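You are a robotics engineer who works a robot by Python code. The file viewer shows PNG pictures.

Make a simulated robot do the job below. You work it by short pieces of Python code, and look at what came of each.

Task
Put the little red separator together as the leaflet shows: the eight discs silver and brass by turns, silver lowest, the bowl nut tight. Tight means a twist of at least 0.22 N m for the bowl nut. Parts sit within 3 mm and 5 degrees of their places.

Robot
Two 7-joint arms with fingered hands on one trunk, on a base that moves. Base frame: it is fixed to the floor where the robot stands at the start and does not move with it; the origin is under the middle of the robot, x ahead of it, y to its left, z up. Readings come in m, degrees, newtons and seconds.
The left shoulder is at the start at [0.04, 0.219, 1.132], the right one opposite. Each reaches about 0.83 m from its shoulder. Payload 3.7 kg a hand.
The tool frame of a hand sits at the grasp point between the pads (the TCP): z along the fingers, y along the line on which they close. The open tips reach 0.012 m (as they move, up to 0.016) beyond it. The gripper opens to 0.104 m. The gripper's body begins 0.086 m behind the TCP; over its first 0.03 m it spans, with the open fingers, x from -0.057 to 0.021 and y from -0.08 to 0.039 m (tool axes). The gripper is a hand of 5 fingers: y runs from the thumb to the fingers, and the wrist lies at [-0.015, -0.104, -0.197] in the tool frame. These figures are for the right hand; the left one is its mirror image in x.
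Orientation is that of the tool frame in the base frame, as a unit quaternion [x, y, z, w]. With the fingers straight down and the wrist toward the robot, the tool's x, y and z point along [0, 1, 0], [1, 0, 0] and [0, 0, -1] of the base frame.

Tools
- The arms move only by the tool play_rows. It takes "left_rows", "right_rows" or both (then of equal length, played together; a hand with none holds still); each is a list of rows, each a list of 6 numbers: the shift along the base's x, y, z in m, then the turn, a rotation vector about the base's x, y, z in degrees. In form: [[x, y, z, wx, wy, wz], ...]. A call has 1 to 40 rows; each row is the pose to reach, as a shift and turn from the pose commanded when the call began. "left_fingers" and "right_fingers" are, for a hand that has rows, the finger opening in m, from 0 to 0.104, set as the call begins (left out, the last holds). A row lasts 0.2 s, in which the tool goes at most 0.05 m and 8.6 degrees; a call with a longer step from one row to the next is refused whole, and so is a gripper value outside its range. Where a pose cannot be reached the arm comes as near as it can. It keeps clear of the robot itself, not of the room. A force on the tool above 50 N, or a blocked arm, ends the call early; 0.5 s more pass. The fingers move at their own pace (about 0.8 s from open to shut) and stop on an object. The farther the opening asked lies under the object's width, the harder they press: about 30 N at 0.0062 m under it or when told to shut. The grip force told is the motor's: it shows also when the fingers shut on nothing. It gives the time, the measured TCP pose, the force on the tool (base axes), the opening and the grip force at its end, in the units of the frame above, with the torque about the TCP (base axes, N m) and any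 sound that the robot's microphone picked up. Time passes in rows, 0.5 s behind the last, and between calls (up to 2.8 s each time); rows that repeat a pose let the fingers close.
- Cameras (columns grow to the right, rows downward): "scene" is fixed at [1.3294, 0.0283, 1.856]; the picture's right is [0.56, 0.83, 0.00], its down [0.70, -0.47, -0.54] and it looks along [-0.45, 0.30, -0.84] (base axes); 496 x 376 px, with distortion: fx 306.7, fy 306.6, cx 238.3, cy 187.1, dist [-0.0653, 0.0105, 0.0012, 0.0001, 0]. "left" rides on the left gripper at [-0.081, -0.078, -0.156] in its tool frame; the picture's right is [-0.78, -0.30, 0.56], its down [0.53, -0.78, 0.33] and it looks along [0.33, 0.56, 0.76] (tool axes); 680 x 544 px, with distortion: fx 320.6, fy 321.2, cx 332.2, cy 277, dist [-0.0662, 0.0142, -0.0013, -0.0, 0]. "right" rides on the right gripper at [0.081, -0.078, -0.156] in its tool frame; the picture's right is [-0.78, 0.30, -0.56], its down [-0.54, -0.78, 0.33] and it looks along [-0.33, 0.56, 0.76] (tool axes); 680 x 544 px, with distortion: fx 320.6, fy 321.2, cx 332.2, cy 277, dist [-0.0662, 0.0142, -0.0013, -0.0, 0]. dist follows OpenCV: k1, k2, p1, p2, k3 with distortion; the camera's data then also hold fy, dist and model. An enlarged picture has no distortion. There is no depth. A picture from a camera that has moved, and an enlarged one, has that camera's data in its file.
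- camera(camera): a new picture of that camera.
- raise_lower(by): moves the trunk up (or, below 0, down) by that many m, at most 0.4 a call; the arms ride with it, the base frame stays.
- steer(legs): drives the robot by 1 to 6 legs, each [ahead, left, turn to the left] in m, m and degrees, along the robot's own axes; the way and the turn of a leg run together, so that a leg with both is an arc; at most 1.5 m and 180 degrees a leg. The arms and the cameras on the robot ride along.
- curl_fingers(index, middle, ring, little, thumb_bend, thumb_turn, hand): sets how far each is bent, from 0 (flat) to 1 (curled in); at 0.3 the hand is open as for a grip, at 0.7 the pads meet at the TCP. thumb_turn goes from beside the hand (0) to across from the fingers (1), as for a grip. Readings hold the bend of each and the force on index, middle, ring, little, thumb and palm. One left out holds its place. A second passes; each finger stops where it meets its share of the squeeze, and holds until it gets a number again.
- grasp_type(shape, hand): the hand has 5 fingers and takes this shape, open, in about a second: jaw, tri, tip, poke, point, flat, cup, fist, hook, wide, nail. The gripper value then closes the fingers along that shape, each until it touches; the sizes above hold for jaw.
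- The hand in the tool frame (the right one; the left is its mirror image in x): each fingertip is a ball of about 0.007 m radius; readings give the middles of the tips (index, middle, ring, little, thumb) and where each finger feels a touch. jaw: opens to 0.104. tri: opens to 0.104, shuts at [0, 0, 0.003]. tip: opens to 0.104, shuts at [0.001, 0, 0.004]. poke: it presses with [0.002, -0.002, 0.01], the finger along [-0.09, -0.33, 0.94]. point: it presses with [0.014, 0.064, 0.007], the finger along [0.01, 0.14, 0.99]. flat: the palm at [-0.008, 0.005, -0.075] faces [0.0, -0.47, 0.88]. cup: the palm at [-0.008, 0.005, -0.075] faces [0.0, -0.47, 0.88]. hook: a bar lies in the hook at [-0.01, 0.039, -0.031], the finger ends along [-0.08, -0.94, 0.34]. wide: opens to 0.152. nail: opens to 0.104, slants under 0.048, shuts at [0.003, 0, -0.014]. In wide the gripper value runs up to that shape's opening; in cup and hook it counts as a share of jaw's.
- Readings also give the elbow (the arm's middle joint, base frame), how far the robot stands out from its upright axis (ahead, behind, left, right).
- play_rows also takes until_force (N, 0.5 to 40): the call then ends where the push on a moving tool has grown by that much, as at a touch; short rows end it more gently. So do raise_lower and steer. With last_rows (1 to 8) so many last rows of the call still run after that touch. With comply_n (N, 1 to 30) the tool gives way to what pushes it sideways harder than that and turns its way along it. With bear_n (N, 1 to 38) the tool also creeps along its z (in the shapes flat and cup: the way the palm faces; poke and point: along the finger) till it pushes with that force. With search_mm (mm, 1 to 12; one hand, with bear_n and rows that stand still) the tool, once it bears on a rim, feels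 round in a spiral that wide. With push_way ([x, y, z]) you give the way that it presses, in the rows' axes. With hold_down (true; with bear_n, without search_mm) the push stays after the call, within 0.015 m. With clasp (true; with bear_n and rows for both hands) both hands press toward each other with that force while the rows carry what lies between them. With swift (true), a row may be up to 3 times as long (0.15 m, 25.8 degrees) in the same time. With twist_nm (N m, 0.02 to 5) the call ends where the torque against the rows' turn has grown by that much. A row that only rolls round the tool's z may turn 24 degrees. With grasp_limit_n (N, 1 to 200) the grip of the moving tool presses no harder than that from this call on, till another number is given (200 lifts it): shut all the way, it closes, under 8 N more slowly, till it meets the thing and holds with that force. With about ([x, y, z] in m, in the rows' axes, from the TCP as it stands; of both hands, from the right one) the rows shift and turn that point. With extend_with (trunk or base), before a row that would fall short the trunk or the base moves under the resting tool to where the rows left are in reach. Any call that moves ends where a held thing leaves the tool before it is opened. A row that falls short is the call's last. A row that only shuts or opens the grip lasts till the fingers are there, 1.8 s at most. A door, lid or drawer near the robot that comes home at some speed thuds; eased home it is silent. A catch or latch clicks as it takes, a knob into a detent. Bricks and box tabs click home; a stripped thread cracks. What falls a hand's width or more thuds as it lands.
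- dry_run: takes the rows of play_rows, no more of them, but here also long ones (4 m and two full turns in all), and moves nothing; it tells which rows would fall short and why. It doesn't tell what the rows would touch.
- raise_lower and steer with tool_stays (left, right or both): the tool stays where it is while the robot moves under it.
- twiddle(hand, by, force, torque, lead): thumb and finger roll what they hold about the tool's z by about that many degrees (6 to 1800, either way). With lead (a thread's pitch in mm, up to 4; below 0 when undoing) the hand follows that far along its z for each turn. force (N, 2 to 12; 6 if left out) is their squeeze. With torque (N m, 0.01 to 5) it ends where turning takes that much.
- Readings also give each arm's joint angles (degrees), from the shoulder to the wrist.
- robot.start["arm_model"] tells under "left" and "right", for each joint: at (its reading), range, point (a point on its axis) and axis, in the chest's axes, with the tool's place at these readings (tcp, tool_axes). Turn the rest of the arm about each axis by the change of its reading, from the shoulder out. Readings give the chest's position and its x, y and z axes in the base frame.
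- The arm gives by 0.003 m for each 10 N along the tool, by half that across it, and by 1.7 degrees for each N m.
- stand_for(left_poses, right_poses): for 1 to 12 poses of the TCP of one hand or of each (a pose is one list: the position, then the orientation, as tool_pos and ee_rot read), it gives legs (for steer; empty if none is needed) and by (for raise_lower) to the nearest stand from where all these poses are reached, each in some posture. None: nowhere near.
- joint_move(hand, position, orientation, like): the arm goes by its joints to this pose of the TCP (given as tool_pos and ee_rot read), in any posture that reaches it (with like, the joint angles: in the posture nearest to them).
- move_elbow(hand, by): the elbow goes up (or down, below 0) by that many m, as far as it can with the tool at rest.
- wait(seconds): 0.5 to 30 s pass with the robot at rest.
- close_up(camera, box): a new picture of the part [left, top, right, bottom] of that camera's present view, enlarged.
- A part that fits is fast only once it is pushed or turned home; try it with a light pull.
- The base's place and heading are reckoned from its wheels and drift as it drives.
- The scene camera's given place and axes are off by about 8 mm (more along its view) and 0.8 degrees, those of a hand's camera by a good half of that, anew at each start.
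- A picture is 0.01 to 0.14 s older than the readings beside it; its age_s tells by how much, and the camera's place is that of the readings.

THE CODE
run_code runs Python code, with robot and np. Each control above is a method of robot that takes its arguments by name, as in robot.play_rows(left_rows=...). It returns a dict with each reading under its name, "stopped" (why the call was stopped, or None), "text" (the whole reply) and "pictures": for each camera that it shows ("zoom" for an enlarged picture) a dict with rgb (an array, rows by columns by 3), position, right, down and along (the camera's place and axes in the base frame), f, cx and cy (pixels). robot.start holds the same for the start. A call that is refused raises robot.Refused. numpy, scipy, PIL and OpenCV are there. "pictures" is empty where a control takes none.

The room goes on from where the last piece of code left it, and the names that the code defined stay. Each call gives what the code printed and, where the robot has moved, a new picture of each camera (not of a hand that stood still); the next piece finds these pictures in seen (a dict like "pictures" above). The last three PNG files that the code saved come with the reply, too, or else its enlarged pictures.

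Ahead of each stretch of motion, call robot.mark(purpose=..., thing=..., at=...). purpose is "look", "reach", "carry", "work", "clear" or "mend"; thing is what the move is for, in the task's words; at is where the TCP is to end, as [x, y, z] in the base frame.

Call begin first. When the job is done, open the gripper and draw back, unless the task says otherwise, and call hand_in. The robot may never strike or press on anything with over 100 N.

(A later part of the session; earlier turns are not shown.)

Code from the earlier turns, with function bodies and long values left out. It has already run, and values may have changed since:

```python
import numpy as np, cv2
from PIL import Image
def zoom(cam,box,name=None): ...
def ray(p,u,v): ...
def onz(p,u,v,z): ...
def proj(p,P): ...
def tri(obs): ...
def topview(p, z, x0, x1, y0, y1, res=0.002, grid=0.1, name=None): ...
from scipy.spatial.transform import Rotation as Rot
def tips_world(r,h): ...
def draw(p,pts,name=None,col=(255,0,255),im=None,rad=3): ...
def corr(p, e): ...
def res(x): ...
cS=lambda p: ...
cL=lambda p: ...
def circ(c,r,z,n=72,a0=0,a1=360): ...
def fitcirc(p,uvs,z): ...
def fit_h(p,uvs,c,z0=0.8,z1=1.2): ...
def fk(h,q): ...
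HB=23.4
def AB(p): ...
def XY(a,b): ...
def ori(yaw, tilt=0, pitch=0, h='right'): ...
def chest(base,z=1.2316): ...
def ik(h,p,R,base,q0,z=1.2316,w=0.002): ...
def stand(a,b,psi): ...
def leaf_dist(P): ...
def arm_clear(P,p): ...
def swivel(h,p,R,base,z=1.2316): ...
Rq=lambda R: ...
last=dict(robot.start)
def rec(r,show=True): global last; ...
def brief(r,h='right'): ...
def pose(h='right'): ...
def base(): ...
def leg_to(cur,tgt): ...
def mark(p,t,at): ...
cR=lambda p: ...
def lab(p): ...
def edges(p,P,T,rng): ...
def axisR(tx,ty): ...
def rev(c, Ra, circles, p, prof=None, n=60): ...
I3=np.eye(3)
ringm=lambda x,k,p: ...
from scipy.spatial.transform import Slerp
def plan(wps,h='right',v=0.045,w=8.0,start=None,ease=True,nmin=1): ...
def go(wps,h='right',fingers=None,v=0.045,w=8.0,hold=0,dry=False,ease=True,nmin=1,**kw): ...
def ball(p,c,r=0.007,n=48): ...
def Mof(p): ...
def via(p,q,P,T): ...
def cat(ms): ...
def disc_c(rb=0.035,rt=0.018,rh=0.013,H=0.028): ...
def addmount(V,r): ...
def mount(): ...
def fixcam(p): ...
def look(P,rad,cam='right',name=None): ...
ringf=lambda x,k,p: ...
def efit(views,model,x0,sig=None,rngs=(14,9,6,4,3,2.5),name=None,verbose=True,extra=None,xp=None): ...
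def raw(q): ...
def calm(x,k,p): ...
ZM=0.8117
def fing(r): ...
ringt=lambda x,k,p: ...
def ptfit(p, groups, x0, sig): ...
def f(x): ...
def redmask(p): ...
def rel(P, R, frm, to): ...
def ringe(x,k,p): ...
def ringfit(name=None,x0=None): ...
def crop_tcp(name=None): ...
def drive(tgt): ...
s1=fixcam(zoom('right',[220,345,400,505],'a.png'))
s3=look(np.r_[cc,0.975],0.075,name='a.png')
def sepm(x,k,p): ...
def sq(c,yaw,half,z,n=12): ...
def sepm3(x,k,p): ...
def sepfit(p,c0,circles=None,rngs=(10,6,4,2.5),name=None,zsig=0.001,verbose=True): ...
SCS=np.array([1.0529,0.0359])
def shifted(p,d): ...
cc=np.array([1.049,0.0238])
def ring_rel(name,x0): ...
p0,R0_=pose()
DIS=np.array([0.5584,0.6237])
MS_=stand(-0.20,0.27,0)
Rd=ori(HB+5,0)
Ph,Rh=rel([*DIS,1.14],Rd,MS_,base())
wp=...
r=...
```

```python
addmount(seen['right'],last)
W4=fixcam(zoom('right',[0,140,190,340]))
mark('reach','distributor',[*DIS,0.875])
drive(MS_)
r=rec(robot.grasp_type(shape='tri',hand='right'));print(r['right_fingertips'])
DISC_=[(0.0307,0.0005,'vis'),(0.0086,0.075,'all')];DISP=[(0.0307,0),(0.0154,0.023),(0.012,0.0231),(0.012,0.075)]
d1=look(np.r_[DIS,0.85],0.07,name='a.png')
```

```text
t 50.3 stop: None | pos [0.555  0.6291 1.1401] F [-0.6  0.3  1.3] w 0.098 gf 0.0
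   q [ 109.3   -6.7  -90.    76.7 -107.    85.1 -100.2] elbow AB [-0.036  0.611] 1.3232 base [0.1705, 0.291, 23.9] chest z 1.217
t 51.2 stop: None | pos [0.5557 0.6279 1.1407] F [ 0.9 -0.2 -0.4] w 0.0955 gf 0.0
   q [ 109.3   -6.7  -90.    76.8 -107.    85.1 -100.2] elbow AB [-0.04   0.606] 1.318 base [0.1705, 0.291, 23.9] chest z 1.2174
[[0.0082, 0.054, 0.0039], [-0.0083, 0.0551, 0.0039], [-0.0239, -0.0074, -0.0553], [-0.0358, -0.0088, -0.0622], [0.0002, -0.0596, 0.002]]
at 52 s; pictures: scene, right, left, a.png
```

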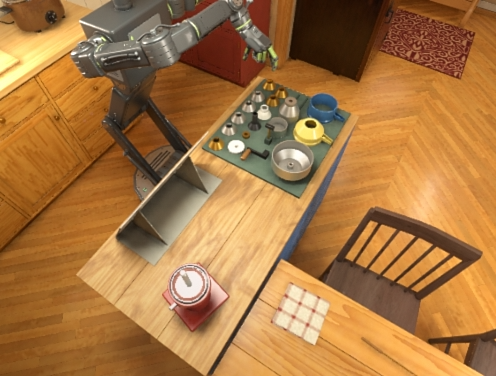

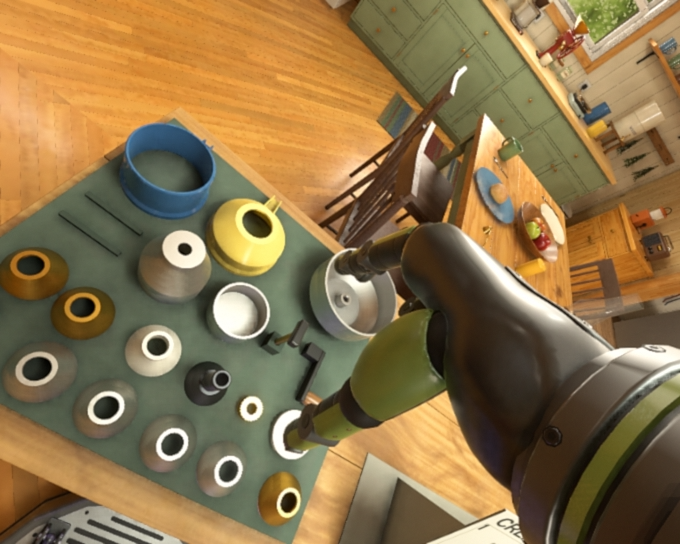

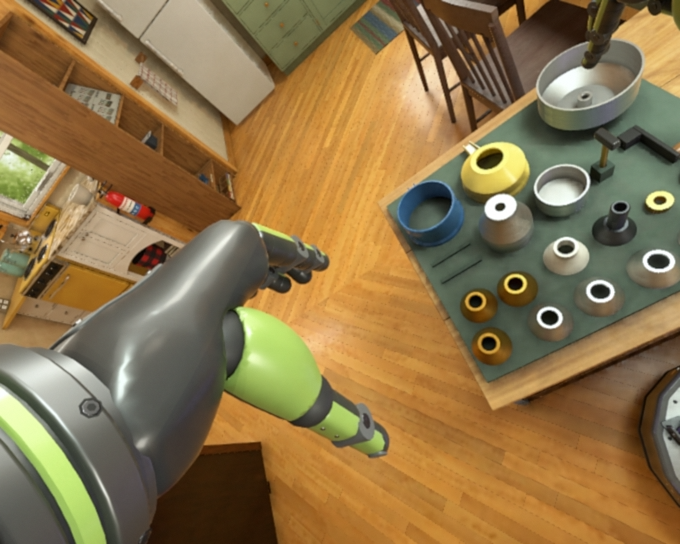

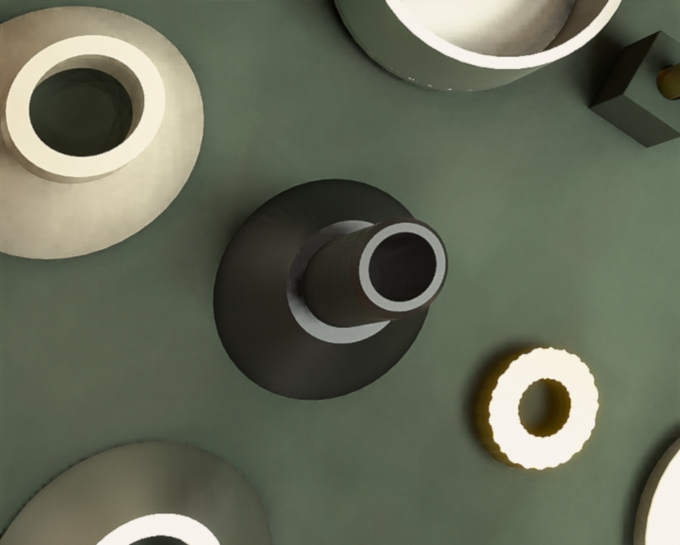

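```python
c,r_=fitcirc(d1,[(213,295),(335,179),(310,399),(245,215),(245,370),(385,372),(390,198)],ZM);print(c,r_)
print(fit_h(d1,[(359,268),(447,265),(402,222),(402,312)],c),fit_h(d1,[(369,268),(436,265),(402,232),(402,302)],c),fit_h(d1,[(287,285),(345,343),(345,221),(305,325)],c))
def dism(x,k,p): return rev(np.r_[x[:2],ZM],I3,[(x[2],0.0005,'vis'),(x[3],x[4],'all'),(x[5],x[4],'all'),(x[6],x[7],'vis')],p,[(x[2],0),(x[6],x[7]),(0.012,x[7]+1e-4),(0.012,x[4])])
xd,_=efit([d1],dism,np.r_[c,r_,0.0085,0.075,0.011,0.0155,0.023],rngs=(5,3,2),name='a.png')
Vm=fixcam(seen['right'])
dc,dp=disc_c(0.0344,0.018,0.0129,0.0277)
def discfit(p,c0,rngs=(10,6,4,2.5),name=None,z=None,verbose=False):
    return efit([p],lambda x,k,p:rev(np.r_[x[:2],ZM if z is None else z],I3,dc,p,dp,n=48),c0[:2],rngs=rngs,name=name,verbose=verbose)
MAP={}
for k,uv in {'silver1':(228,470),'silver2':(172,444),'silver3':(106,407),'silver4':(37,369),'brassA':(288,501),'brassB':(82,304),'brassC':(30,263)}.items():
    c0=onz(Vm,*uv,ZM+0.0277);z_=look(c0-[0,0,.014],0.045);MAP[k],st=discfit(z_,c0,rngs=(14,8,4,2.5));print(k,MAP[k],st,AB(MAP[k]))
MAP['distr']=xd[:2]
for k,uv,hh in [('topdisc',(157,344),.043),('nut',(251,408),.015),('hood',(184,249),.09),('cup',(238,310),.047),('yellow',(257,222),.065),('blue',(166,158),.066)]:
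    MAP[k]=onz(Vm,*uv,ZM+hh)[:2];print(k,MAP[k],AB(MAP[k]))
```

```text
[0.5554 0.6193] 0.030578461003205333
(np.float64(0.8912), np.float64(0.011), np.float64(0.0004)) (np.float64(0.8905), np.float64(0.0084), np.float64(0.0004)) (np.float64(0.8388), np.float64(0.0163), np.float64(0.0003))
fit [0.5555 0.619  0.0308 0.0084 0.0779 0.0108 0.0165 0.0249] [(213, 215, 0.17)]
silver1 [0.5118 0.5124] [(140, 144, 0.43)] [-0.267   0.6732]
silver2 [0.478  0.5853] [(139, 144, 0.55)] [-0.3473  0.6712]
silver3 [0.4442 0.666 ] [(141, 144, 0.45)] [-0.4348  0.6721]
silver4 [0.4115 0.7421] [(126, 144, 0.59)] [-0.5176  0.6724]
brassA [0.5505 0.4199] [(141, 143, 0.32)] [-0.1668  0.672 ]
brassB [0.4785 0.7832] [(139, 144, 0.51)] [-0.5287  0.7502]
brassC [0.4567 0.8538] [(123, 144, 0.56)] [-0.6022  0.7583]
topdisc [0.5224 0.6989] [-0.434  0.757]
nut [0.5833 0.5536] [-0.2764  0.7552]
hood [0.5996 0.7828] [-0.4803  0.8611]
cup [0.6348 0.6829] [-0.3746  0.8538]
yellow [0.7325 0.786 ] [-0.4304  0.9844]
blue [0.6575 0.9241] [-0.587   0.9704]
at 56 s; pictures: a.png
```

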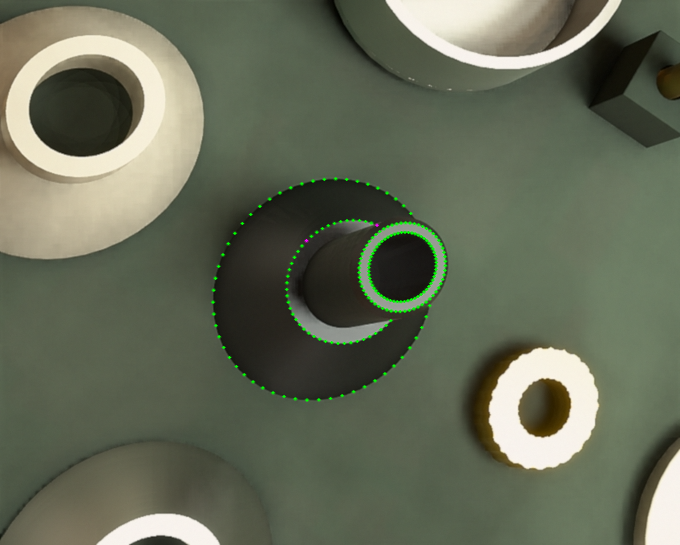

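```python
DISC_=[(0.0308,0.0005,'vis'),(0.0084,0.078,'all'),(0.0108,0.078,'all'),(0.0165,0.0249,'vis')];DISP=[(0.0308,0),(0.0165,0.0249),(0.012,0.025),(0.012,0.078)]
r=go([(np.r_[xd[:2],0.915],Rd)],fingers=0.06);fing(r)
d2=look(np.r_[xd[:2],0.85],0.06)
x,st=efit([d2],lambda x,k,p:rev(x,I3,DISC_,p,DISP),np.r_[xd[:2],ZM],sig=[1,1,.0001],rngs=(14,8,4,2.5),name='a.png')
```

```text
t 59.9 stop: None | pos [0.5544 0.6198 0.914 ] F [-0.1  0.  -0.1] w 0.0596 gf 0.0
   q [  79.2   -5.2  -97.    81.1 -137.3   79.5  -91.1] elbow AB [-0.029  0.619] 1.1569 base [0.1704, 0.291, 23.9] chest z 1.2162
[0.0, 0.1, 0.0, 0.0, 0.0, 0.0] [0.0087, 0.036, 0.004] [-0.0083, 0.0369, 0.0037] [0.0001, -0.0374, 0.0032] None
fit [0.5556 0.6204 0.8116] [(178, 214, 0.59)]
at 60 s; pictures: scene, right, a.png
```

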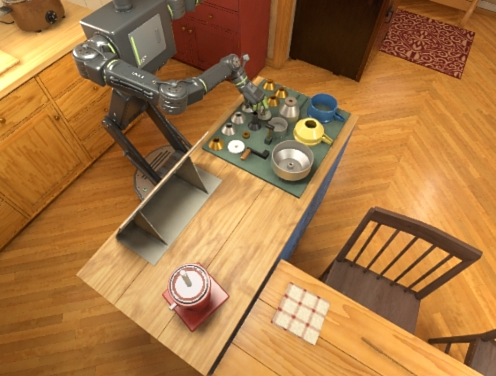

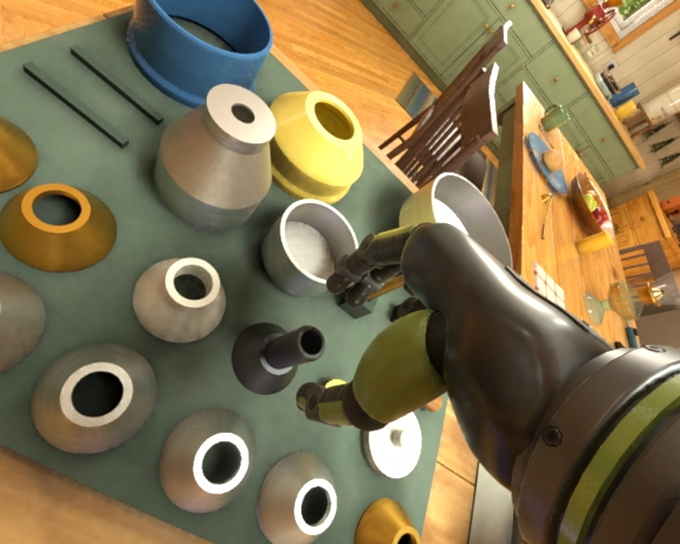

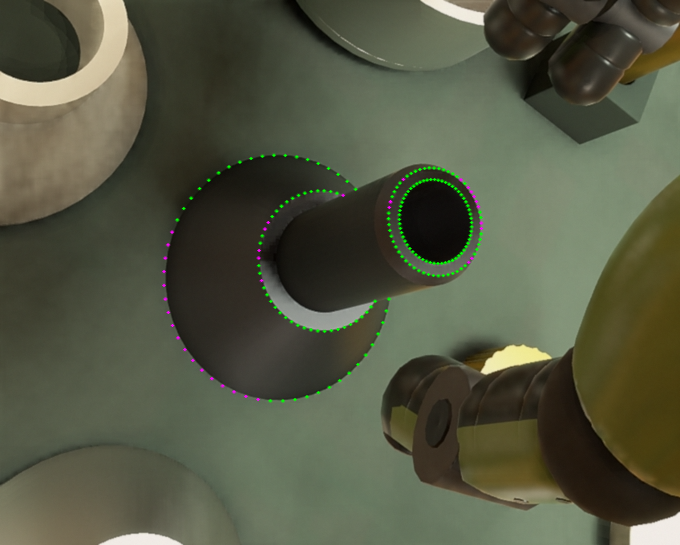

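```python
r=go([(np.r_[x[:2],0.878],Rd)],v=0.02)
r=go([(pose()[0],None)],fingers=0.012,grasp_limit_n=8);fing(r)
d3=look(np.r_[x[:2],0.85],0.06)
dist_t=lambda x,k,p:rev(x[:3],axisR(x[3],x[4]),DISC_,p,DISP)
xh,st=efit([d3],dist_t,np.r_[x[:2],ZM,0,0],sig=[1,1,.0003,.02,.02],rngs=(14,8,4,2.5),name='a.png')
```

```text
t 60.8 stop: None | pos [0.5554 0.6202 0.8781] F [-0.3 -0.7  0.1] w 0.0596 gf 0.1
   q [  72.2   -6.   -96.3   77.  -143.9   78.   -92.5] elbow AB [-0.034  0.609] 1.1208 base [0.1704, 0.291, 23.9] chest z 1.2206
t 62.3 stop: None | pos [0.5557 0.6201 0.8779] F [-0.1  0.5  0.2] w 0.0176 gf 8.2
   q [  72.2   -6.   -96.3   77.  -143.9   77.9  -92.4] elbow AB [-0.034  0.609] 1.1208 base [0.1705, 0.291, 23.9] chest z 1.2206
[4.1, 3.2, 0.0, 0.0, 6.9, 0.0] [0.0086, 0.0143, 0.0041] [-0.0091, 0.0144, 0.003] [-0.0005, -0.0182, 0.0033] [[0.0055, 0.01, 0.0045], [-0.0058, 0.0094, 0.0032], None, None, [-0.001, -0.0136, 0.003]]
fit [ 0.5563  0.6191  0.8116 -0.0048  0.0017] [(199, 214, 0.46)]
at 62 s; pictures: scene, right, a.png
```

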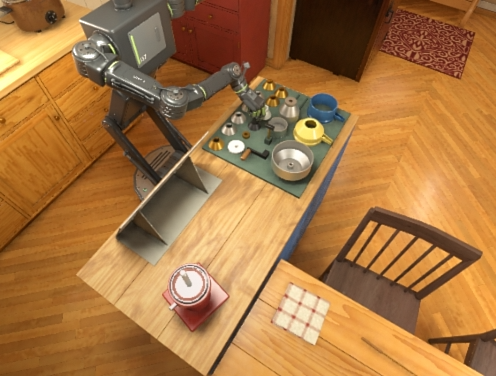

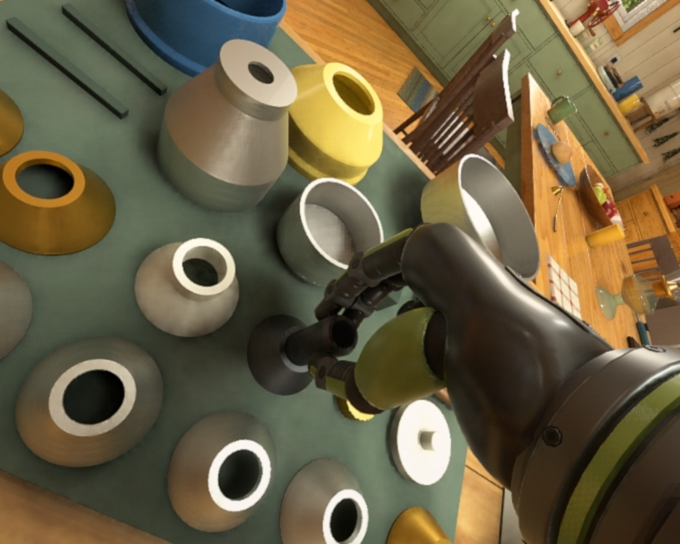

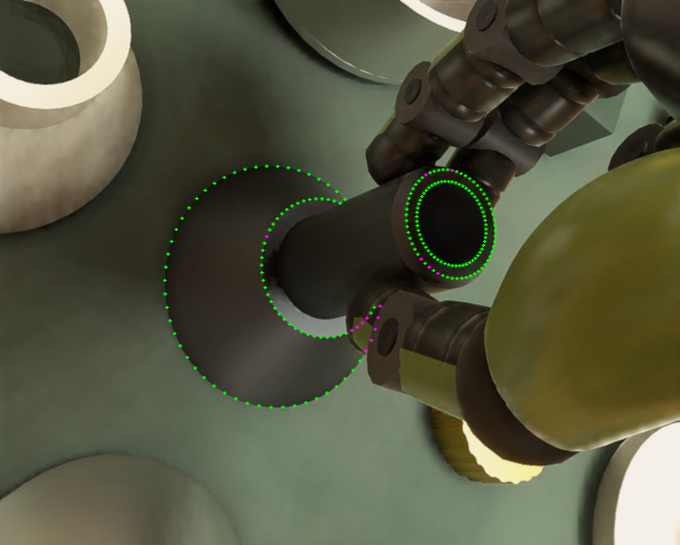

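```python
SEPR=np.array([1.0485,0.024]);SEPSTAND=stand(0.14,0.27,10)
mark('carry','distributor',[*SEPR,1.014])
p0,R0_=pose()
Pp,Rp=rel([*SEPR,1.17],ori(HB-5,0),SEPSTAND,base())
wp=[(p0+[0,0,0.12],R0_),(Pp,Rp)]
if go(wp,dry=True):
    r=go(wp);fing(r)
    if not r['stopped']:
        r=drive(SEPSTAND);fing(r)
        h=look([np.r_[SEPR,0.955],pose()[0]-[0,0,0.03]],0.07,name='a.png');s=cS(zoom('scene',[145,215,245,325],'b.png'))
```

```text
26 rows: every row is in reach
t 68.0 stop: None | pos [0.9152 0.2146 1.1713] F [ 0.5  0.5 -1.5] w 0.0176 gf 8.1
   q [ 101.8   44.2  -79.7   61.8 -110.9   78.5 -148.8] elbow AB [0.225 0.547] 1.2689 base [0.1704, 0.291, 23.9] chest z 1.2155
[4.4, 3.3, 0.0, 0.0, 6.9, 0.1] [0.0086, 0.0143, 0.0041] [-0.0098, 0.0135, 0.0029] [-0.0005, -0.0182, 0.0033] [[0.0062, 0.0093, 0.004], [-0.0059, 0.0105, 0.0028], None, None, [-0.0001, -0.013, 0.0025]]
t 70.9 stop: None | pos [1.0481 0.023  1.1709] F [-0.1 -0.6 -0.9] w 0.0176 gf 8.0
   q [ 101.7   44.4  -79.8   62.2 -111.    78.4 -148.6] elbow AB [0.511 0.609] 1.2697 base [0.3012, -0.0192, 33.3] chest z 1.2157
[4.4, 3.7, 0.0, 0.1, 7.2, 0.0] [0.0086, 0.0143, 0.0041] [-0.0083, 0.0139, 0.003] [0.0001, -0.0179, 0.0018] [[0.0058, 0.0102, 0.0041], [-0.0064, 0.0101, 0.0028], None, None, [-0.0004, -0.0134, 0.003]]
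at 71 s; pictures: scene, right, left, a.png, b.png
```

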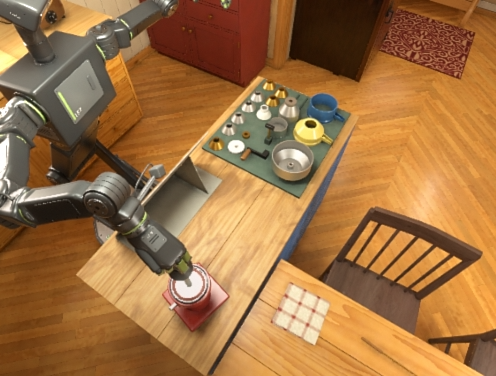

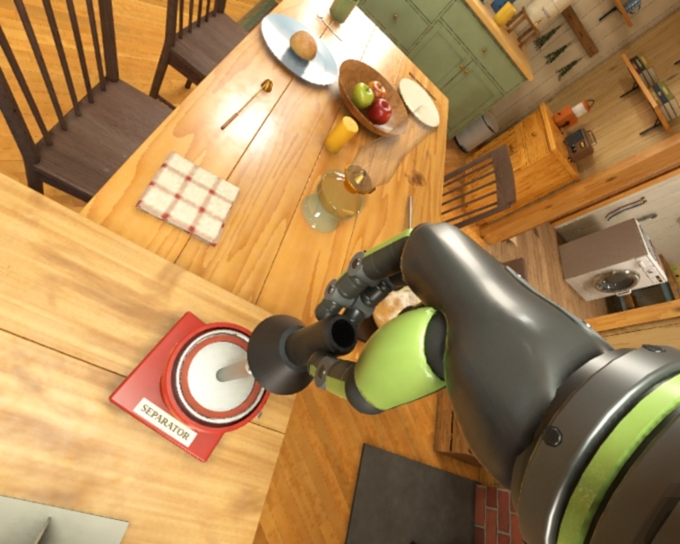

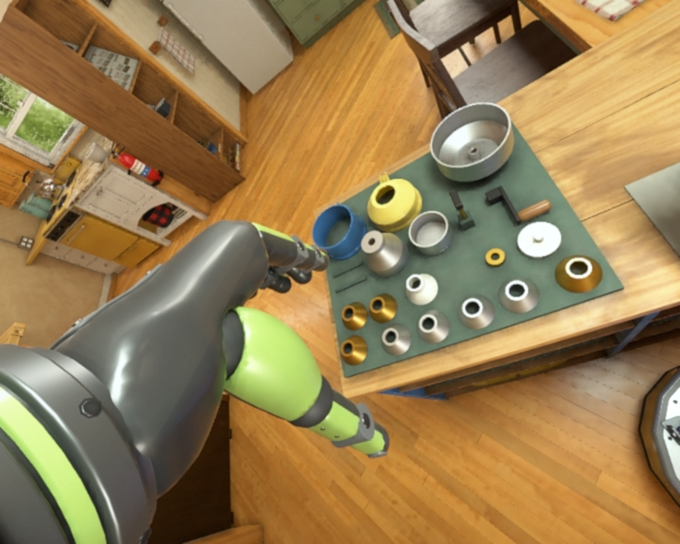

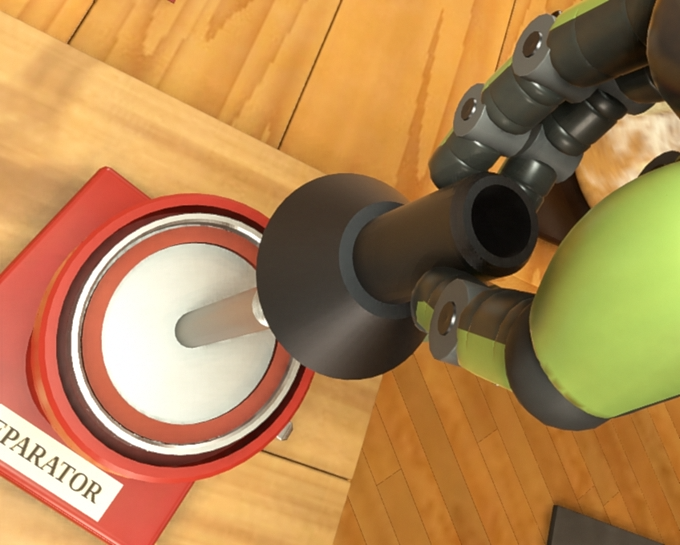

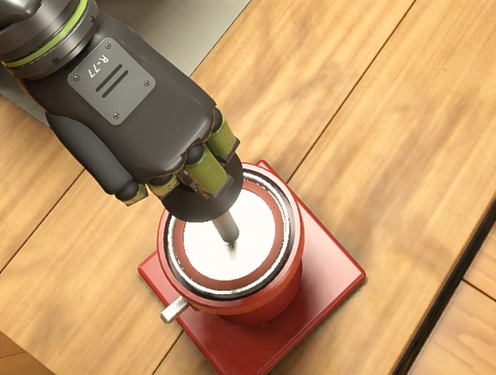

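```python
addmount(seen['right'],last)
h1=look(np.r_[SEPR,0.955],0.075)
def sepm4(x,k,p):
    c=np.r_[x[2*k:2*k+2],0]
    return rev(c,I3,[(x[6],0.955,'all'),(x[8],x[7],'all')]+([(0.006,x[9],'all')] if k<2 else []),p,n=72)
c_,r_=fitcirc(h,[(71,335),(200,213),(180,455),(110,250),(105,420),(270,415)],0.955);print(c_,r_)
x,_=efit([s1,s3,h1],sepm4,np.r_[1.0485,.024,1.0475,.0238,c_,0.0509,0.952,0.0555,1.061],rngs=(8,6,4,3,2),name='a.png')
xh,st=efit([h],dist_t,np.r_[xh[:3]-[0.5557,0.6201,0.8779]+pose()[0],0,0],sig=[1,1,.0003,.02,.02],rngs=(14,8,4,2.5),name='b.png')
print(xh[:3]-pose()[0],xh[:2]-x[4:6])
```

```text
[1.046 0.021] 0.0510737773366428
fit [1.0485 0.024  1.0473 0.0234 1.0455 0.0213 0.0509 0.9506 0.0557 1.0597] [(160, 216, 0.23), (147, 216, 0.45), (116, 144, 0.26)]
fit [ 1.0492  0.0216  1.1043 -0.0123 -0.0016] [(195, 212, 0.33)]
[ 0.0011 -0.0014 -0.0666] [0.0037 0.0002]
at 71 s; pictures: b.png
```

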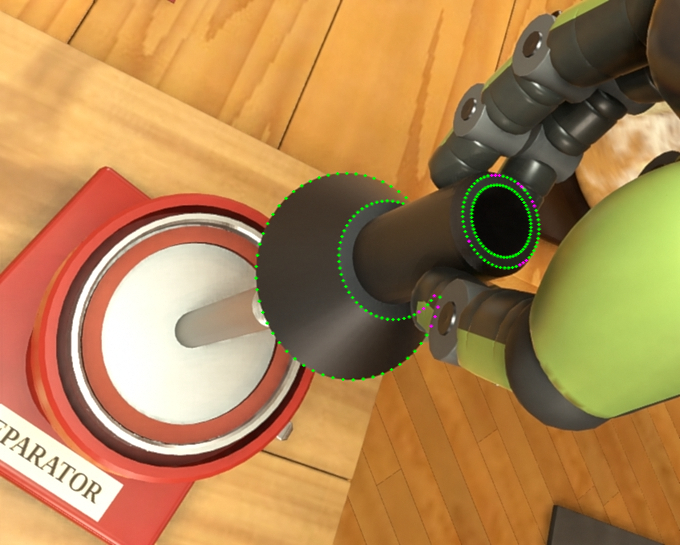

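```python
ZRED,ZTOP=0.9506,1.060;SEPC=[(0.0509,0.955,'all'),(0.0557,ZRED,'all')]
def held_to(xh,c,level=True,dyaw=0):
    p_,R_=pose();D=(Rot.from_euler('z',dyaw,degrees=True).as_matrix())@(axisR(xh[3],xh[4]).T if level else I3)
    return np.array(c)+D@(p_-xh[:3]),D@R_
sc=x[4:6]
Pt,Rt=held_to(xh,np.r_[sc,ZTOP+0.010])
r=go([(Pt,Rt)],v=0.015)
h=look([np.r_[sc,0.955],pose()[0]-[0,0,0.03]],0.065);h1=look(np.r_[sc,0.955],0.065)
sc=sepfit(h1,sc)[:2]
xh,st=efit([h],dist_t,np.r_[sc,ZTOP+0.01,0,0],sig=[1,1,.0003,.02,.02],rngs=(14,8,4,2.5))
print(xh[:3]-pose()[0],xh[:2]-sc)
im=draw(h,np.vstack([circ(sc,0.008,z,24) for z in(0.948,0.98,1.01)]),'a.png',rad=1)
s=cS(zoom('scene',[150,235,240,315],'b.png'))
```

```text
t 72.0 stop: None | pos [1.044  0.0235 1.1362] F [-0.5  0.  -0.1] w 0.0176 gf 8.3
   q [  98.    47.2  -80.3   67.1 -111.8   75.3 -145.3] elbow AB [0.524 0.605] 1.2547 base [0.3012, -0.0192, 33.4] chest z 1.2166
fit [1.0452 0.0227 0.0001] [(108, 144, 0.26)]
fit [ 1.045   0.0229  1.0697 -0.0023 -0.0007] [(192, 212, 0.38)]
[ 0.001  -0.0006 -0.0665] [-0.0003  0.0002]
at 72 s; pictures: scene, right, a.png, b.png
```

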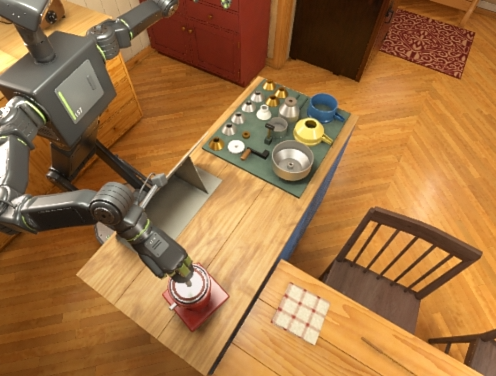

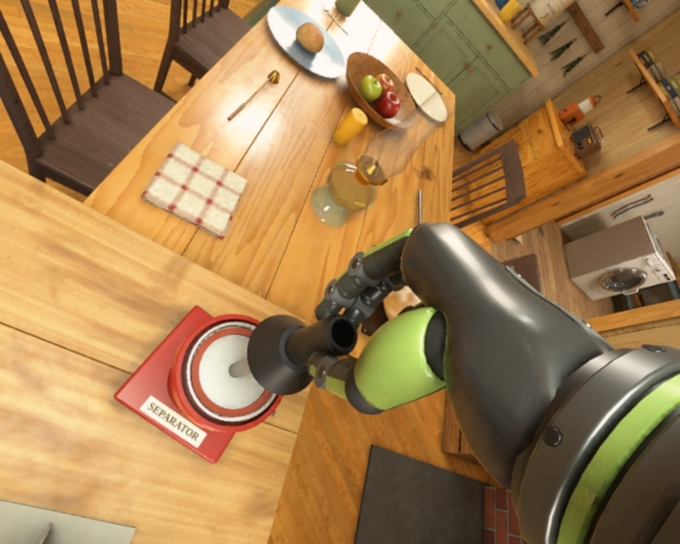

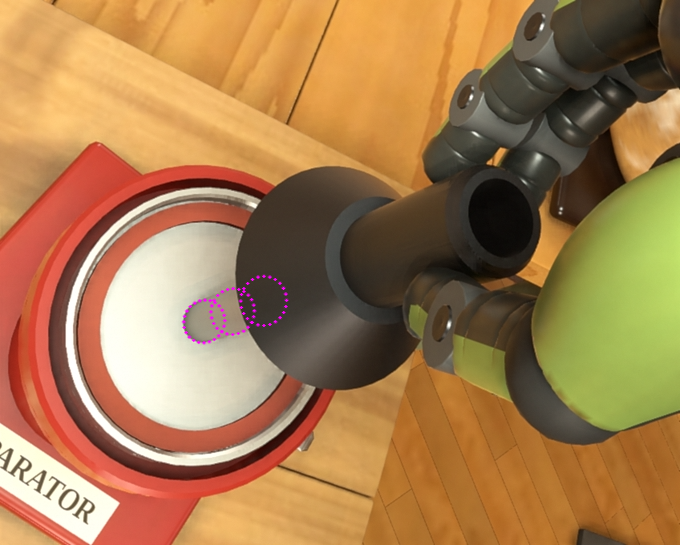

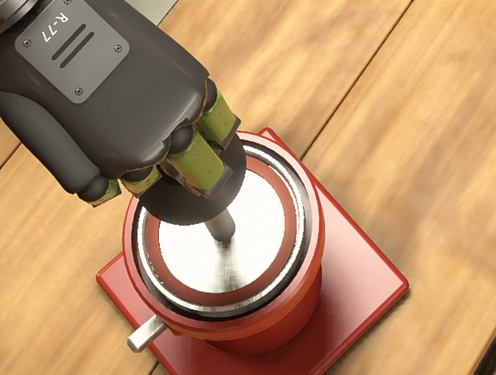

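```python
Pt,Rt=held_to(xh,np.r_[sc,0.944])
r=go([(Pt,Rt)],v=0.005,until_force=4,ease=False);fing(r)
h=look([np.r_[sc,0.955],pose()[0]-[0,0,0.03]],0.065)
xh,st=efit([h],dist_t,np.r_[sc,pose()[0][2]-0.0665,0,0],sig=[1,1,.001,.02,.02],rngs=(14,8,4,2.5),name='a.png')
print(xh[:3]-pose()[0],sepfit(h,sc))
```

```text
t 77.6 stop: None | pos [1.0429 0.0225 1.0137] F [1.  0.6 1. ] w 0.0182 gf 8.1
   q [  85.4   50.   -83.2   71.7 -117.4   62.4 -138.3] elbow AB [0.536 0.592] 1.2023 base [0.3012, -0.0192, 33.4] chest z 1.2166
[4.5, 4.0, 0.0, 0.0, 7.4, 0.1] [0.0086, 0.0143, 0.0041] [-0.008, 0.0135, 0.003] [0.0001, -0.0179, 0.0018] [[0.0057, 0.0101, 0.0044], [-0.006, 0.0095, 0.003], None, None, [0.0001, -0.0134, 0.0019]]
fit [ 1.0441  0.0218  0.9474 -0.0019 -0.0034] [(163, 212, 0.42)]
fit [1.044  0.0218 0.0001] [(99, 144, 0.64)]
[ 0.0012 -0.0007 -0.0663] [1.044  0.0218 0.0001]
at 78 s; pictures: scene, right, a.png
```

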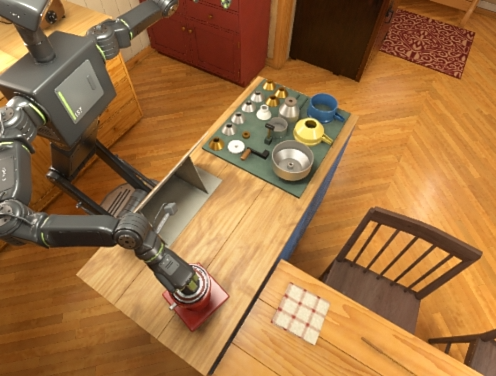

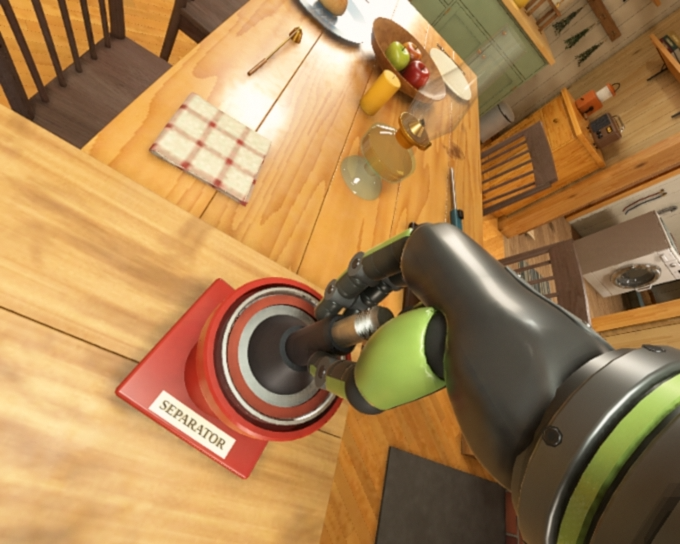

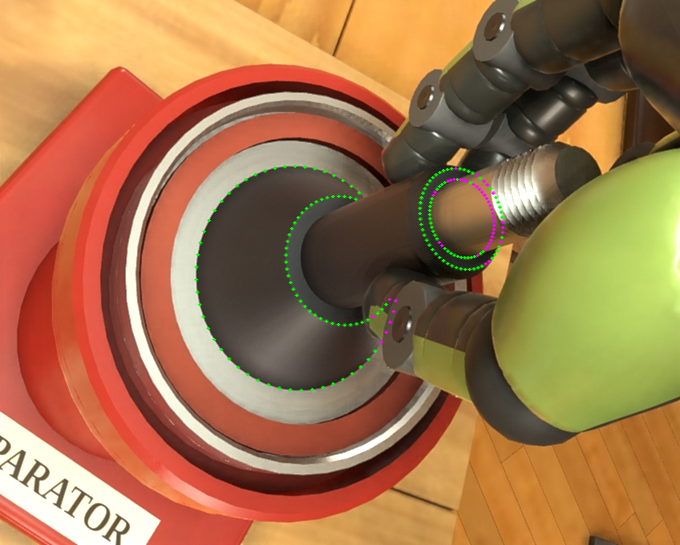

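```python
p0,R0_=pose()
r=go([(p0+[0,0,-0.005],R0_)],v=0.0025,until_force=3,ease=False);fing(r)
h1=look(np.r_[sc,0.99],0.07,name='a.png')
xh,st=efit([h1],dist_t,np.r_[xh[:3],0,0],sig=[1,1,.001,.02,.02],rngs=(8,4,2.5))
```

```text
t 78.5 stop: stopped in row 2 (right hand): the force on the tool changed by as much as was asked; the commanded pose now lies on the row's line, as far along as the tool got | pos [1.0429 0.0229 1.0136] F [ 0.3 -0.2  1.9] w 0.0182 gf 8.1
   q [  85.4   49.9  -83.2   71.6 -117.4   62.5 -138.3] elbow AB [0.537 0.599] 1.2008 base [0.3012, -0.0192, 33.4] chest z 1.2166
[4.7, 4.2, 0.1, 0.0, 7.6, 0.0] [0.0086, 0.0143, 0.0041] [-0.008, 0.0135, 0.003] [0.0001, -0.0179, 0.0018] [[0.0064, 0.0098, 0.0041], [-0.0058, 0.01, 0.0027], None, None, [-0.0001, -0.0129, 0.0022]]
fit [ 1.044   0.0221  0.9474 -0.003  -0.0034] [(159, 212, 0.42)]
at 78 s; pictures: scene, a.png
```

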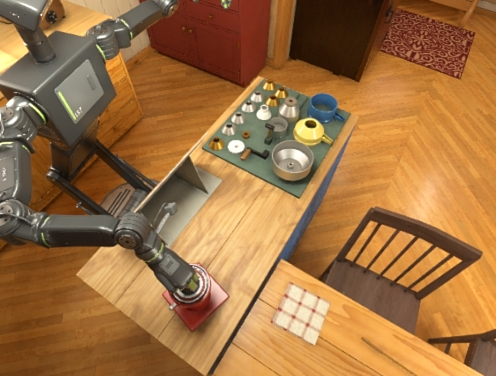

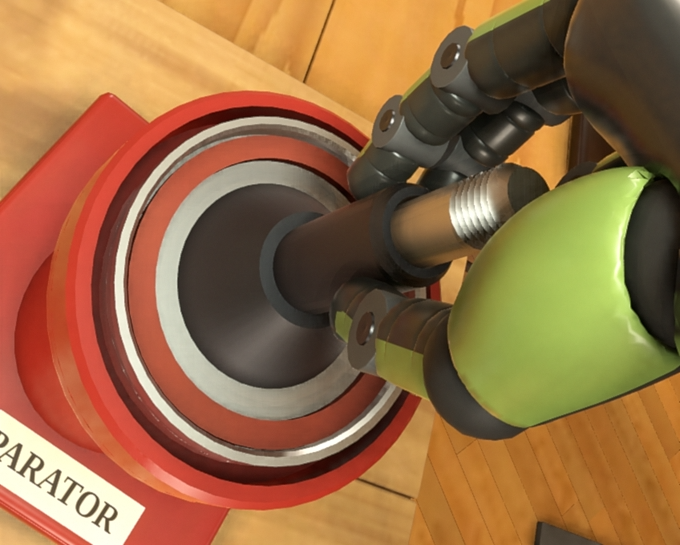

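```python
ZFL=0.9474
def hand_spheres(shape='tri',w=0.08):
    S=[]
    def chain(pts,r,n=3):
        for a,b in zip(pts[:-1],pts[1:]):
            for t in np.linspace(0,1,n+1): S.append((*(np.array(a)*(1-t)+np.array(b)*t),r))
    yt=w/2+0.007
    def ext(x,xm,dz=0):
        chain([(xm,0.030,-0.068+dz),((x+xm)/2,0.030+0.47*yt,-0.030+dz-0.1*yt),(x,0.014+0.85*yt,-0.009+dz-0.06*yt)],0.0095);chain([(x,0.014+0.85*yt,-0.009+dz-0.06*yt),(x,yt,0.004+dz)],0.007)
    def curl(x,xm,dz=0): chain([(xm,0.028,-0.068+dz),(x,0.02,-0.024+dz),(x,-0.003,-0.028+dz),(x,-0.006,-0.052+dz)],0.009)
    if shape=='tri': ext(.0085,.011);ext(-.0085,-.009);curl(-.026,-.029,-.004);curl(-.041,-.047,-.014)
    elif shape=='tip': ext(0,.011);curl(-.010,-.009);curl(-.026,-.029,-.004);curl(-.041,-.047,-.014)
    else: ext(.006,.011);ext(-.011,-.009);ext(-.028,-.029,-.004);ext(-.043,-.047,-.022)
    chain([(0,-yt,0.003),(0,-0.012-0.8*yt,-0.015)],0.0075);chain([(0,-0.012-0.8*yt,-0.015),(0.001,-0.022-0.45*yt,-0.042)],0.010);chain([(0.003,-0.024-0.3*yt,-0.056),(0.005,-0.03,-0.085)],0.018)
    for x_ in(0.005,-0.018,-0.041): chain([(x_,0.022,-0.078),(x_,-0.02,-0.10),(x_*.6-.006,-0.055,-0.125)],0.017)
    chain([(-.015,-.06,-.135),(-.015,-.104,-.197)],0.042);chain([(.081,-.078,-.156),(.09,-.09,-.175)],0.026)
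    return np.array(S)
PROF={'disc':[(0.035,0),(0.018,0.028)],'topdisc':[(0.035,0),(0.018,0.028),(0.018,0.043)],'nut':[(0.017,0),(0.017,0.015)],'hood':[(0.047,0),(0.047,0.048),(0.026,0.083),(0.026,0.093)],'cup':[(0.041,0),(0.041,0.047)],
'yellow':[(0.066,0),(0.062,0.03),(0.033,0.066)],'blue':[(0.066,0),(0.062,0.012),(0.062,0.067)],'float':[(0.0353,0),(0.0353,0.01),(0.0083,0.0101),(0.0083,0.023)],'tank':[(0.04,0),(0.079,0.035),(0.079,0.082)],'tap':[(0.014,0),(0.014,0.018),(0.005,0.0181),(0.005,0.075),(0.022,0.0751),(0.022,0.09)]}
def rev_dist(Pn,c,z0,prof):
    pr=np.array([(0,prof[0][1])]+list(prof)+[(0,prof[-1][1])]);q=np.c_[np.hypot(Pn[:,0]-c[0],Pn[:,1]-c[1]),Pn[:,2]-z0];d=np.full(len(q),9.)
    for a,b in zip(pr[:-1],pr[1:]):
        t=np.clip((q-a)@(b-a)/((b-a)@(b-a)+1e-12),0,1);d=np.minimum(d,np.linalg.norm(q-a-t[:,None]*(b-a),axis=1))
    pp=np.array(prof);ins=q[:,0]<np.interp(q[:,1],pp[:,1]+np.arange(len(pp))*1e-7,pp[:,0],left=0,right=0)
    return np.where(ins,-d,d)
def kind(k): return 'disc' if k.startswith(('silver','brass')) else k
def clearance(P,R,shape,w,skip=(),off=(0,0)):
    S=hand_spheres(shape,w);W=S[:,:3]@R.T+P;out={}
    for k,c in MAP.items():
        if k in skip or k in GONE: continue
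        out[k]=(rev_dist(W,np.array(c)+off,ZM,PROF[kind(k)])-S[:,3]).min()
    out['leaflet']=(leaf_dist(W)-S[:,3]).min()
    k=min(out,key=out.get);return round(out[k],4),k
GONE={'distr'}
MAP['brassD']=MAP['brassC']+(np.array([0.385,0.8347])-[0.4638,0.847])
MAP['float']=onz(Vm,293,433,ZM+0.01)[:2]*0+MAP['brassA']+(np.array([.6224,.4856])-[.5561,.4265])
MAP['tank']=onz(Vm,343,299,ZM+0.025)[:2];MAP['tap']=onz(Vm,273,341,ZM+0.018)[:2]
for k in('float','tank','tap','brassD'): print(k,MAP[k],AB(MAP[k]))
def disc_tcp(c,R,z0,ht=0.019):
    lean=-(R[:,0]*[1,1,0]);lean/=np.linalg.norm(lean);return np.r_[c[:2],z0+ht]+0.0015*lean
g=set(GONE)
for k in['silver1','brassA','silver2','brassB','silver3','brassC','silver4','brassD']:
    print(k,[(y,*clearance(disc_tcp(MAP[k],ori(HB+y,25),ZM),ori(HB+y,25),'tri',0.076,skip=(k,))) for y in(-60,-40,-20,0,20,40)]);GONE.add(k)
GONE=g
def simarm(wps,bs,h='right',q0=None,start=None,v=0.045):
    rows=np.array(plan(wps,h,v,start=start));p0,R0_=pose(h) if start is None else start;q=np.array(last[h+'_joint angles']) if q0 is None else q0;cl=[];er=[];qs=[]
    for r_ in rows:
        p=p0+r_[:3];R=Rot.from_rotvec(r_[3:],degrees=True).as_matrix()@R0_;q,e,P=ik(h,p,R,bs,q,z=last['chest position'][2]);cl.append(arm_clear(P,p));er.append(e);qs.append(q)
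    print('arm axis to leaflet',np.round(min(cl),3),'at',int(np.argmin(cl)),'/',len(cl),'ik err',np.round(max(er),2),'q end',q.round(0),'elbow',AB(P[3]).round(2),P[3][2].round(2));return q
```

```text
float [0.6168 0.479 ] [-0.1947  0.7563]
tank [0.8298 0.5995] [-0.2207  0.9996]
tap [0.6679 0.6134] [-0.2977  0.8566]
brassD [0.3779 0.8415] [-0.6222  0.681 ]
silver1 [(-60, np.float64(0.0107), 'silver2'), (-40, np.float64(0.0192), 'float'), (-20, np.float64(0.0157), 'brassA'), (0, np.float64(0.0127), 'nut'), (20, np.float64(0.0063), 'nut'), (40, np.float64(0.0119), 'nut')]
brassA [(-60, np.float64(0.0421), 'float'), (-40, np.float64(0.0266), 'float'), (-20, np.float64(0.0131), 'float'), (0, np.float64(0.0056), 'float'), (20, np.float64(0.0019), 'float'), (40, np.float64(-0.0068), 'leaflet')]
silver2 [(-60, np.float64(0.0173), 'silver3'), (-40, np.float64(0.0299), 'silver3'), (-20, np.float64(0.0312), 'nut'), (0, np.float64(0.0393), 'nut'), (20, np.float64(0.0331), 'nut'), (40, np.float64(0.024), 'silver3')]
brassB [(-60, np.float64(0.0086), 'silver4'), (-40, np.float64(0.0154), 'hood'), (-20, np.float64(0.0032), 'topdisc'), (0, np.float64(0.0005), 'silver4'), (20, np.float64(0.0017), 'silver4'), (40, np.float64(-0.0031), 'hood')]
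silver3 [(-60, np.float64(0.0134), 'silver4'), (-40, np.float64(0.016), 'topdisc'), (-20, np.float64(0.0076), 'topdisc'), (0, np.float64(0.0038), 'topdisc'), (20, np.float64(0.001), 'topdisc'), (40, np.float64(0.0069), 'topdisc')]
brassC [(-60, np.float64(0.0194), 'brassD'), (-40, np.float64(0.0075), 'brassD'), (-20, np.float64(0.0011), 'brassD'), (0, np.float64(0.0035), 'brassD'), (20, np.float64(0.0137), 'brassD'), (40, np.float64(0.0268), 'brassD')]
silver4 [(-60, np.float64(0.0336), 'brassD'), (-40, np.float64(0.0309), 'topdisc'), (-20, np.float64(0.0307), 'topdisc'), (0, np.float64(0.0373), 'topdisc'), (20, np.float64(0.0233), 'topdisc'), (40, np.float64(0.0251), 'topdisc')]
brassD [(-60, np.float64(0.1079), 'topdisc'), (-40, np.float64(0.1091), 'topdisc'), (-20, np.float64(0.1068), 'topdisc'), (0, np.float64(0.097), 'topdisc'), (20, np.float64(0.0958), 'hood'), (40, np.float64(0.0936), 'hood')]
at 78 s; pictures: none, as the robot has not moved
```

```python
SEPR=np.array([1.0448,0.022])
def mixR(a,b,t): return Slerp([0,1],Rot.from_matrix([a,b]))(t).as_matrix()
def matstand(k,dA=0.10): return stand(AB(MAP[k])[0]+dA,0.27,10)
def leave_and_go(k,Rg,Pxy,up,zc=1.135,dA=0.10,fingers=None):
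    p0,R0_=pose();st=matstand(k,dA);Ph,Rh=rel([*Pxy,zc],Rg,st,base())
    wp=[(p0+[0,0,up],R0_),(np.r_[p0[:2]*0.75+Ph[:2]*0.25,max(zc,p0[2]+up)],mixR(R0_,Rh,.25)),(Ph,Rh)]
    assert go(wp,dry=True)
    r=go(wp,fingers=fingers);assert not r['stopped']
    r=drive(st);assert not r['stopped']
mark('clear','distributor',[*SEPR,1.10])
r=go([(pose()[0],None)],fingers=0.076)
k='silver1';Rg=ori(HB-35,25)
mark('reach','first silver disc',disc_tcp(MAP[k],Rg,ZM))
leave_and_go(k,Rg,MAP[k],0.075)
wp=[(disc_tcp(MAP[k],Rg,ZM)+[0,0,0.06],Rg)]
simarm(wp+[(disc_tcp(MAP[k],Rg,ZM),Rg)],base());go(wp,dry=True)
```

```text
t 80.2 stop: None | pos [1.0429 0.0227 1.0132] F [ 0.2 -0.2  0.2] w 0.0761 gf 0.1
   q [  85.3   50.   -83.2   71.7 -117.4   62.4 -138.3] elbow AB [0.539 0.598] 1.2015 base [0.3012, -0.0192, 33.4] chest z 1.2166
16 rows: every row is in reach
t 84.0 stop: None | pos [0.6334 0.2342 1.133 ] F [ 0.2  0.7 -0.2] w 0.0762 gf 0.1
   q [ 117.3    9.5  -95.1  117.  -103.8  100.4  -22.2] elbow AB [0.332 0.625] 1.3603 base [0.3012, -0.0192, 33.4] chest z 1.2163
t 87.0 stop: None | pos [0.511  0.5118 1.1325] F [-0.5  0.6 -0.2] w 0.0762 gf 0.1
   q [ 117.2    9.5  -95.2  117.  -103.9  100.4  -22.2] elbow AB [0.027 0.628] 1.3609 base [0.1804, 0.2578, 33.5] chest z 1.2162
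arm axis to leaflet 0.154 at 8 / 9 ik err 0.0 q end [  84.   -2. -128.  104. -139.   87.   -2.] elbow [-0.04  0.65] 1.17
7 rows: every row is in reach
at 87 s; pictures: scene, right, left
```

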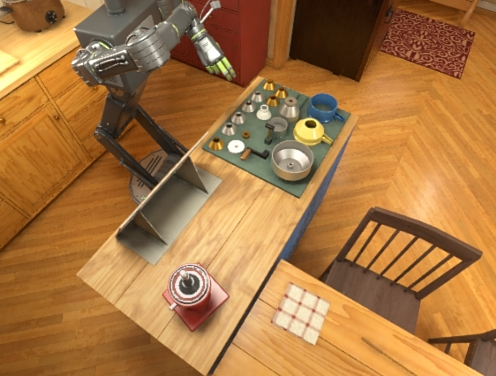

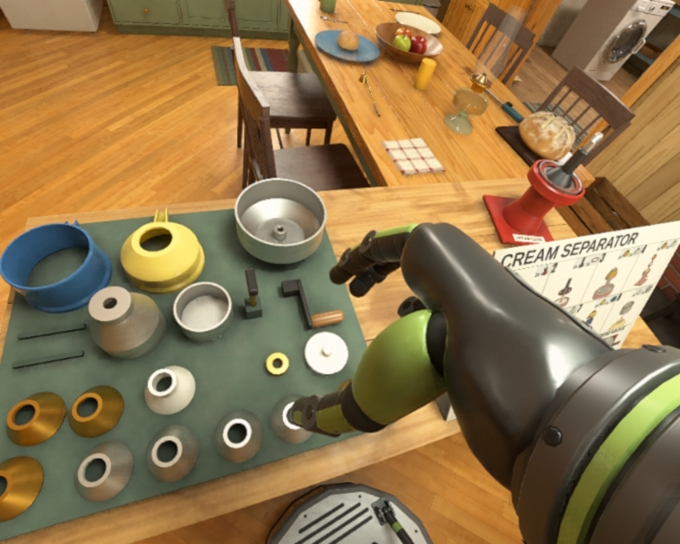

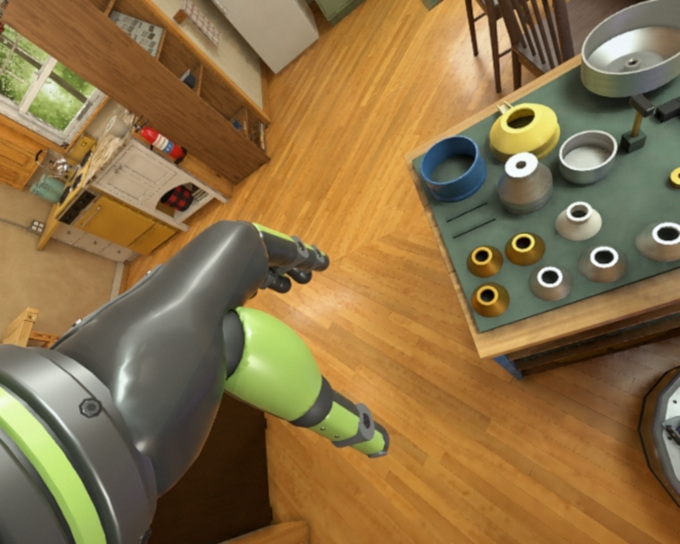

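```python
def score(p,P,T,m):
    uv=proj(p,P[m]);t=proj(p,P[m]+T[m]*1e-4)-uv;t/=np.linalg.norm(t,axis=1,keepdims=True)+1e-12;n=np.c_[-t[:,1],t[:,0]];L=lab(p)
    a=(uv+n*1.2).astype(np.float32);b=(uv-n*1.2).astype(np.float32)
    g=np.linalg.norm(cv2.remap(L,a[None,:,0],a[None,:,1],cv2.INTER_LINEAR,borderMode=cv2.BORDER_REPLICATE)-cv2.remap(L,b[None,:,0],b[None,:,1],cv2.INTER_LINEAR,borderMode=cv2.BORDER_REPLICATE),axis=2)
    return np.sqrt(g).mean()
def coarse(p,M,rad=0.02,step=0.001):
    P,T,m=M;g=np.arange(-rad,rad+1e-9,step);best=(-1,None)
    for dx in g:
        for dy in g:
            s=score(p,P+[dx,dy,0],T,m)
            if s>best[0]: best=(s,np.array([dx,dy]))
    return best[1]
CIR={'disc':(dc,dp),'topdisc':([(0.018,0.043,'all'),(0.0127,0.043,'all'),(0.0347,0.0005,'vis')],PROF['topdisc']),'nut':([(0.0081,0.015,'all'),(0.0166,0.015,'all')],None),'cup':([(0.0408,0.047,'all'),(0.0378,0.047,'all')],None),'float':([(0.0353,0.01,'all')],None)}
def partm(k,c,p,z=None,Ra=I3,n=48): cs,pr=CIR[kind(k)];return rev(np.r_[c[:2],ZM if z is None else z],Ra,cs,p,pr,n=n)
def reloc(name=None):
    V=fixcam(robot.camera(camera='right')['pictures']['right']);ks=[k for k in MAP if k not in GONE and kind(k) in CIR]
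    ks=[k for k in ks if (lambda u:20<u[0]<345 and 15<u[1]<530)(proj(V,np.r_[MAP[k],ZM+.02])[0])];cen=np.mean([MAP[k] for k in ks],0)
    d=coarse(V,cat([partm(k,MAP[k],V,n=24) for k in ks]),0.024,0.0015)
    tf=lambda x,c:cen+x[:2]+Rot.from_euler('z',x[2]).apply(np.r_[c-cen,0])[:2]
    x,st=efit([V],lambda x,i,p:cat([partm(k,tf(x,MAP[k]),p,n=32) for k in ks]),np.r_[d,0],sig=[1,1,.003],rngs=(3,2.5,2),name=name,verbose=False)
    for k in MAP: MAP[k]=tf(x,MAP[k])
    print('reloc',x,st,ks)
def locate(k,name=None,rad=0.05):
    z_=look(np.r_[MAP[k],ZM+.014],rad);d=coarse(z_,partm(k,MAP[k],z_),0.004,0.0005)
    x,st=efit([z_],lambda x,i,p:partm(k,x,p),MAP[k]+d,rngs=(5,3,2.5),name=name,verbose=False);print(k,x,x-MAP[k],st);MAP[k]=x;return st
addmount(seen['right'],last)
W5=fixcam(zoom('right',[220,160,400,390]));W6=fixcam(zoom('right',[475,150,605,260],'b.png'))
reloc();st=locate(k,'a.png')
```

```text
reloc [ 0.0007 -0.0023 -0.0071] [(687, 823, 0.54)] ['silver1', 'silver2', 'silver3', 'silver4', 'brassB', 'brassC', 'topdisc', 'nut', 'cup', 'float']
silver1 [0.511  0.5106] [-0.0005  0.0005] [(79, 144, 0.37)]
at 87 s; pictures: b.png, a.png
```

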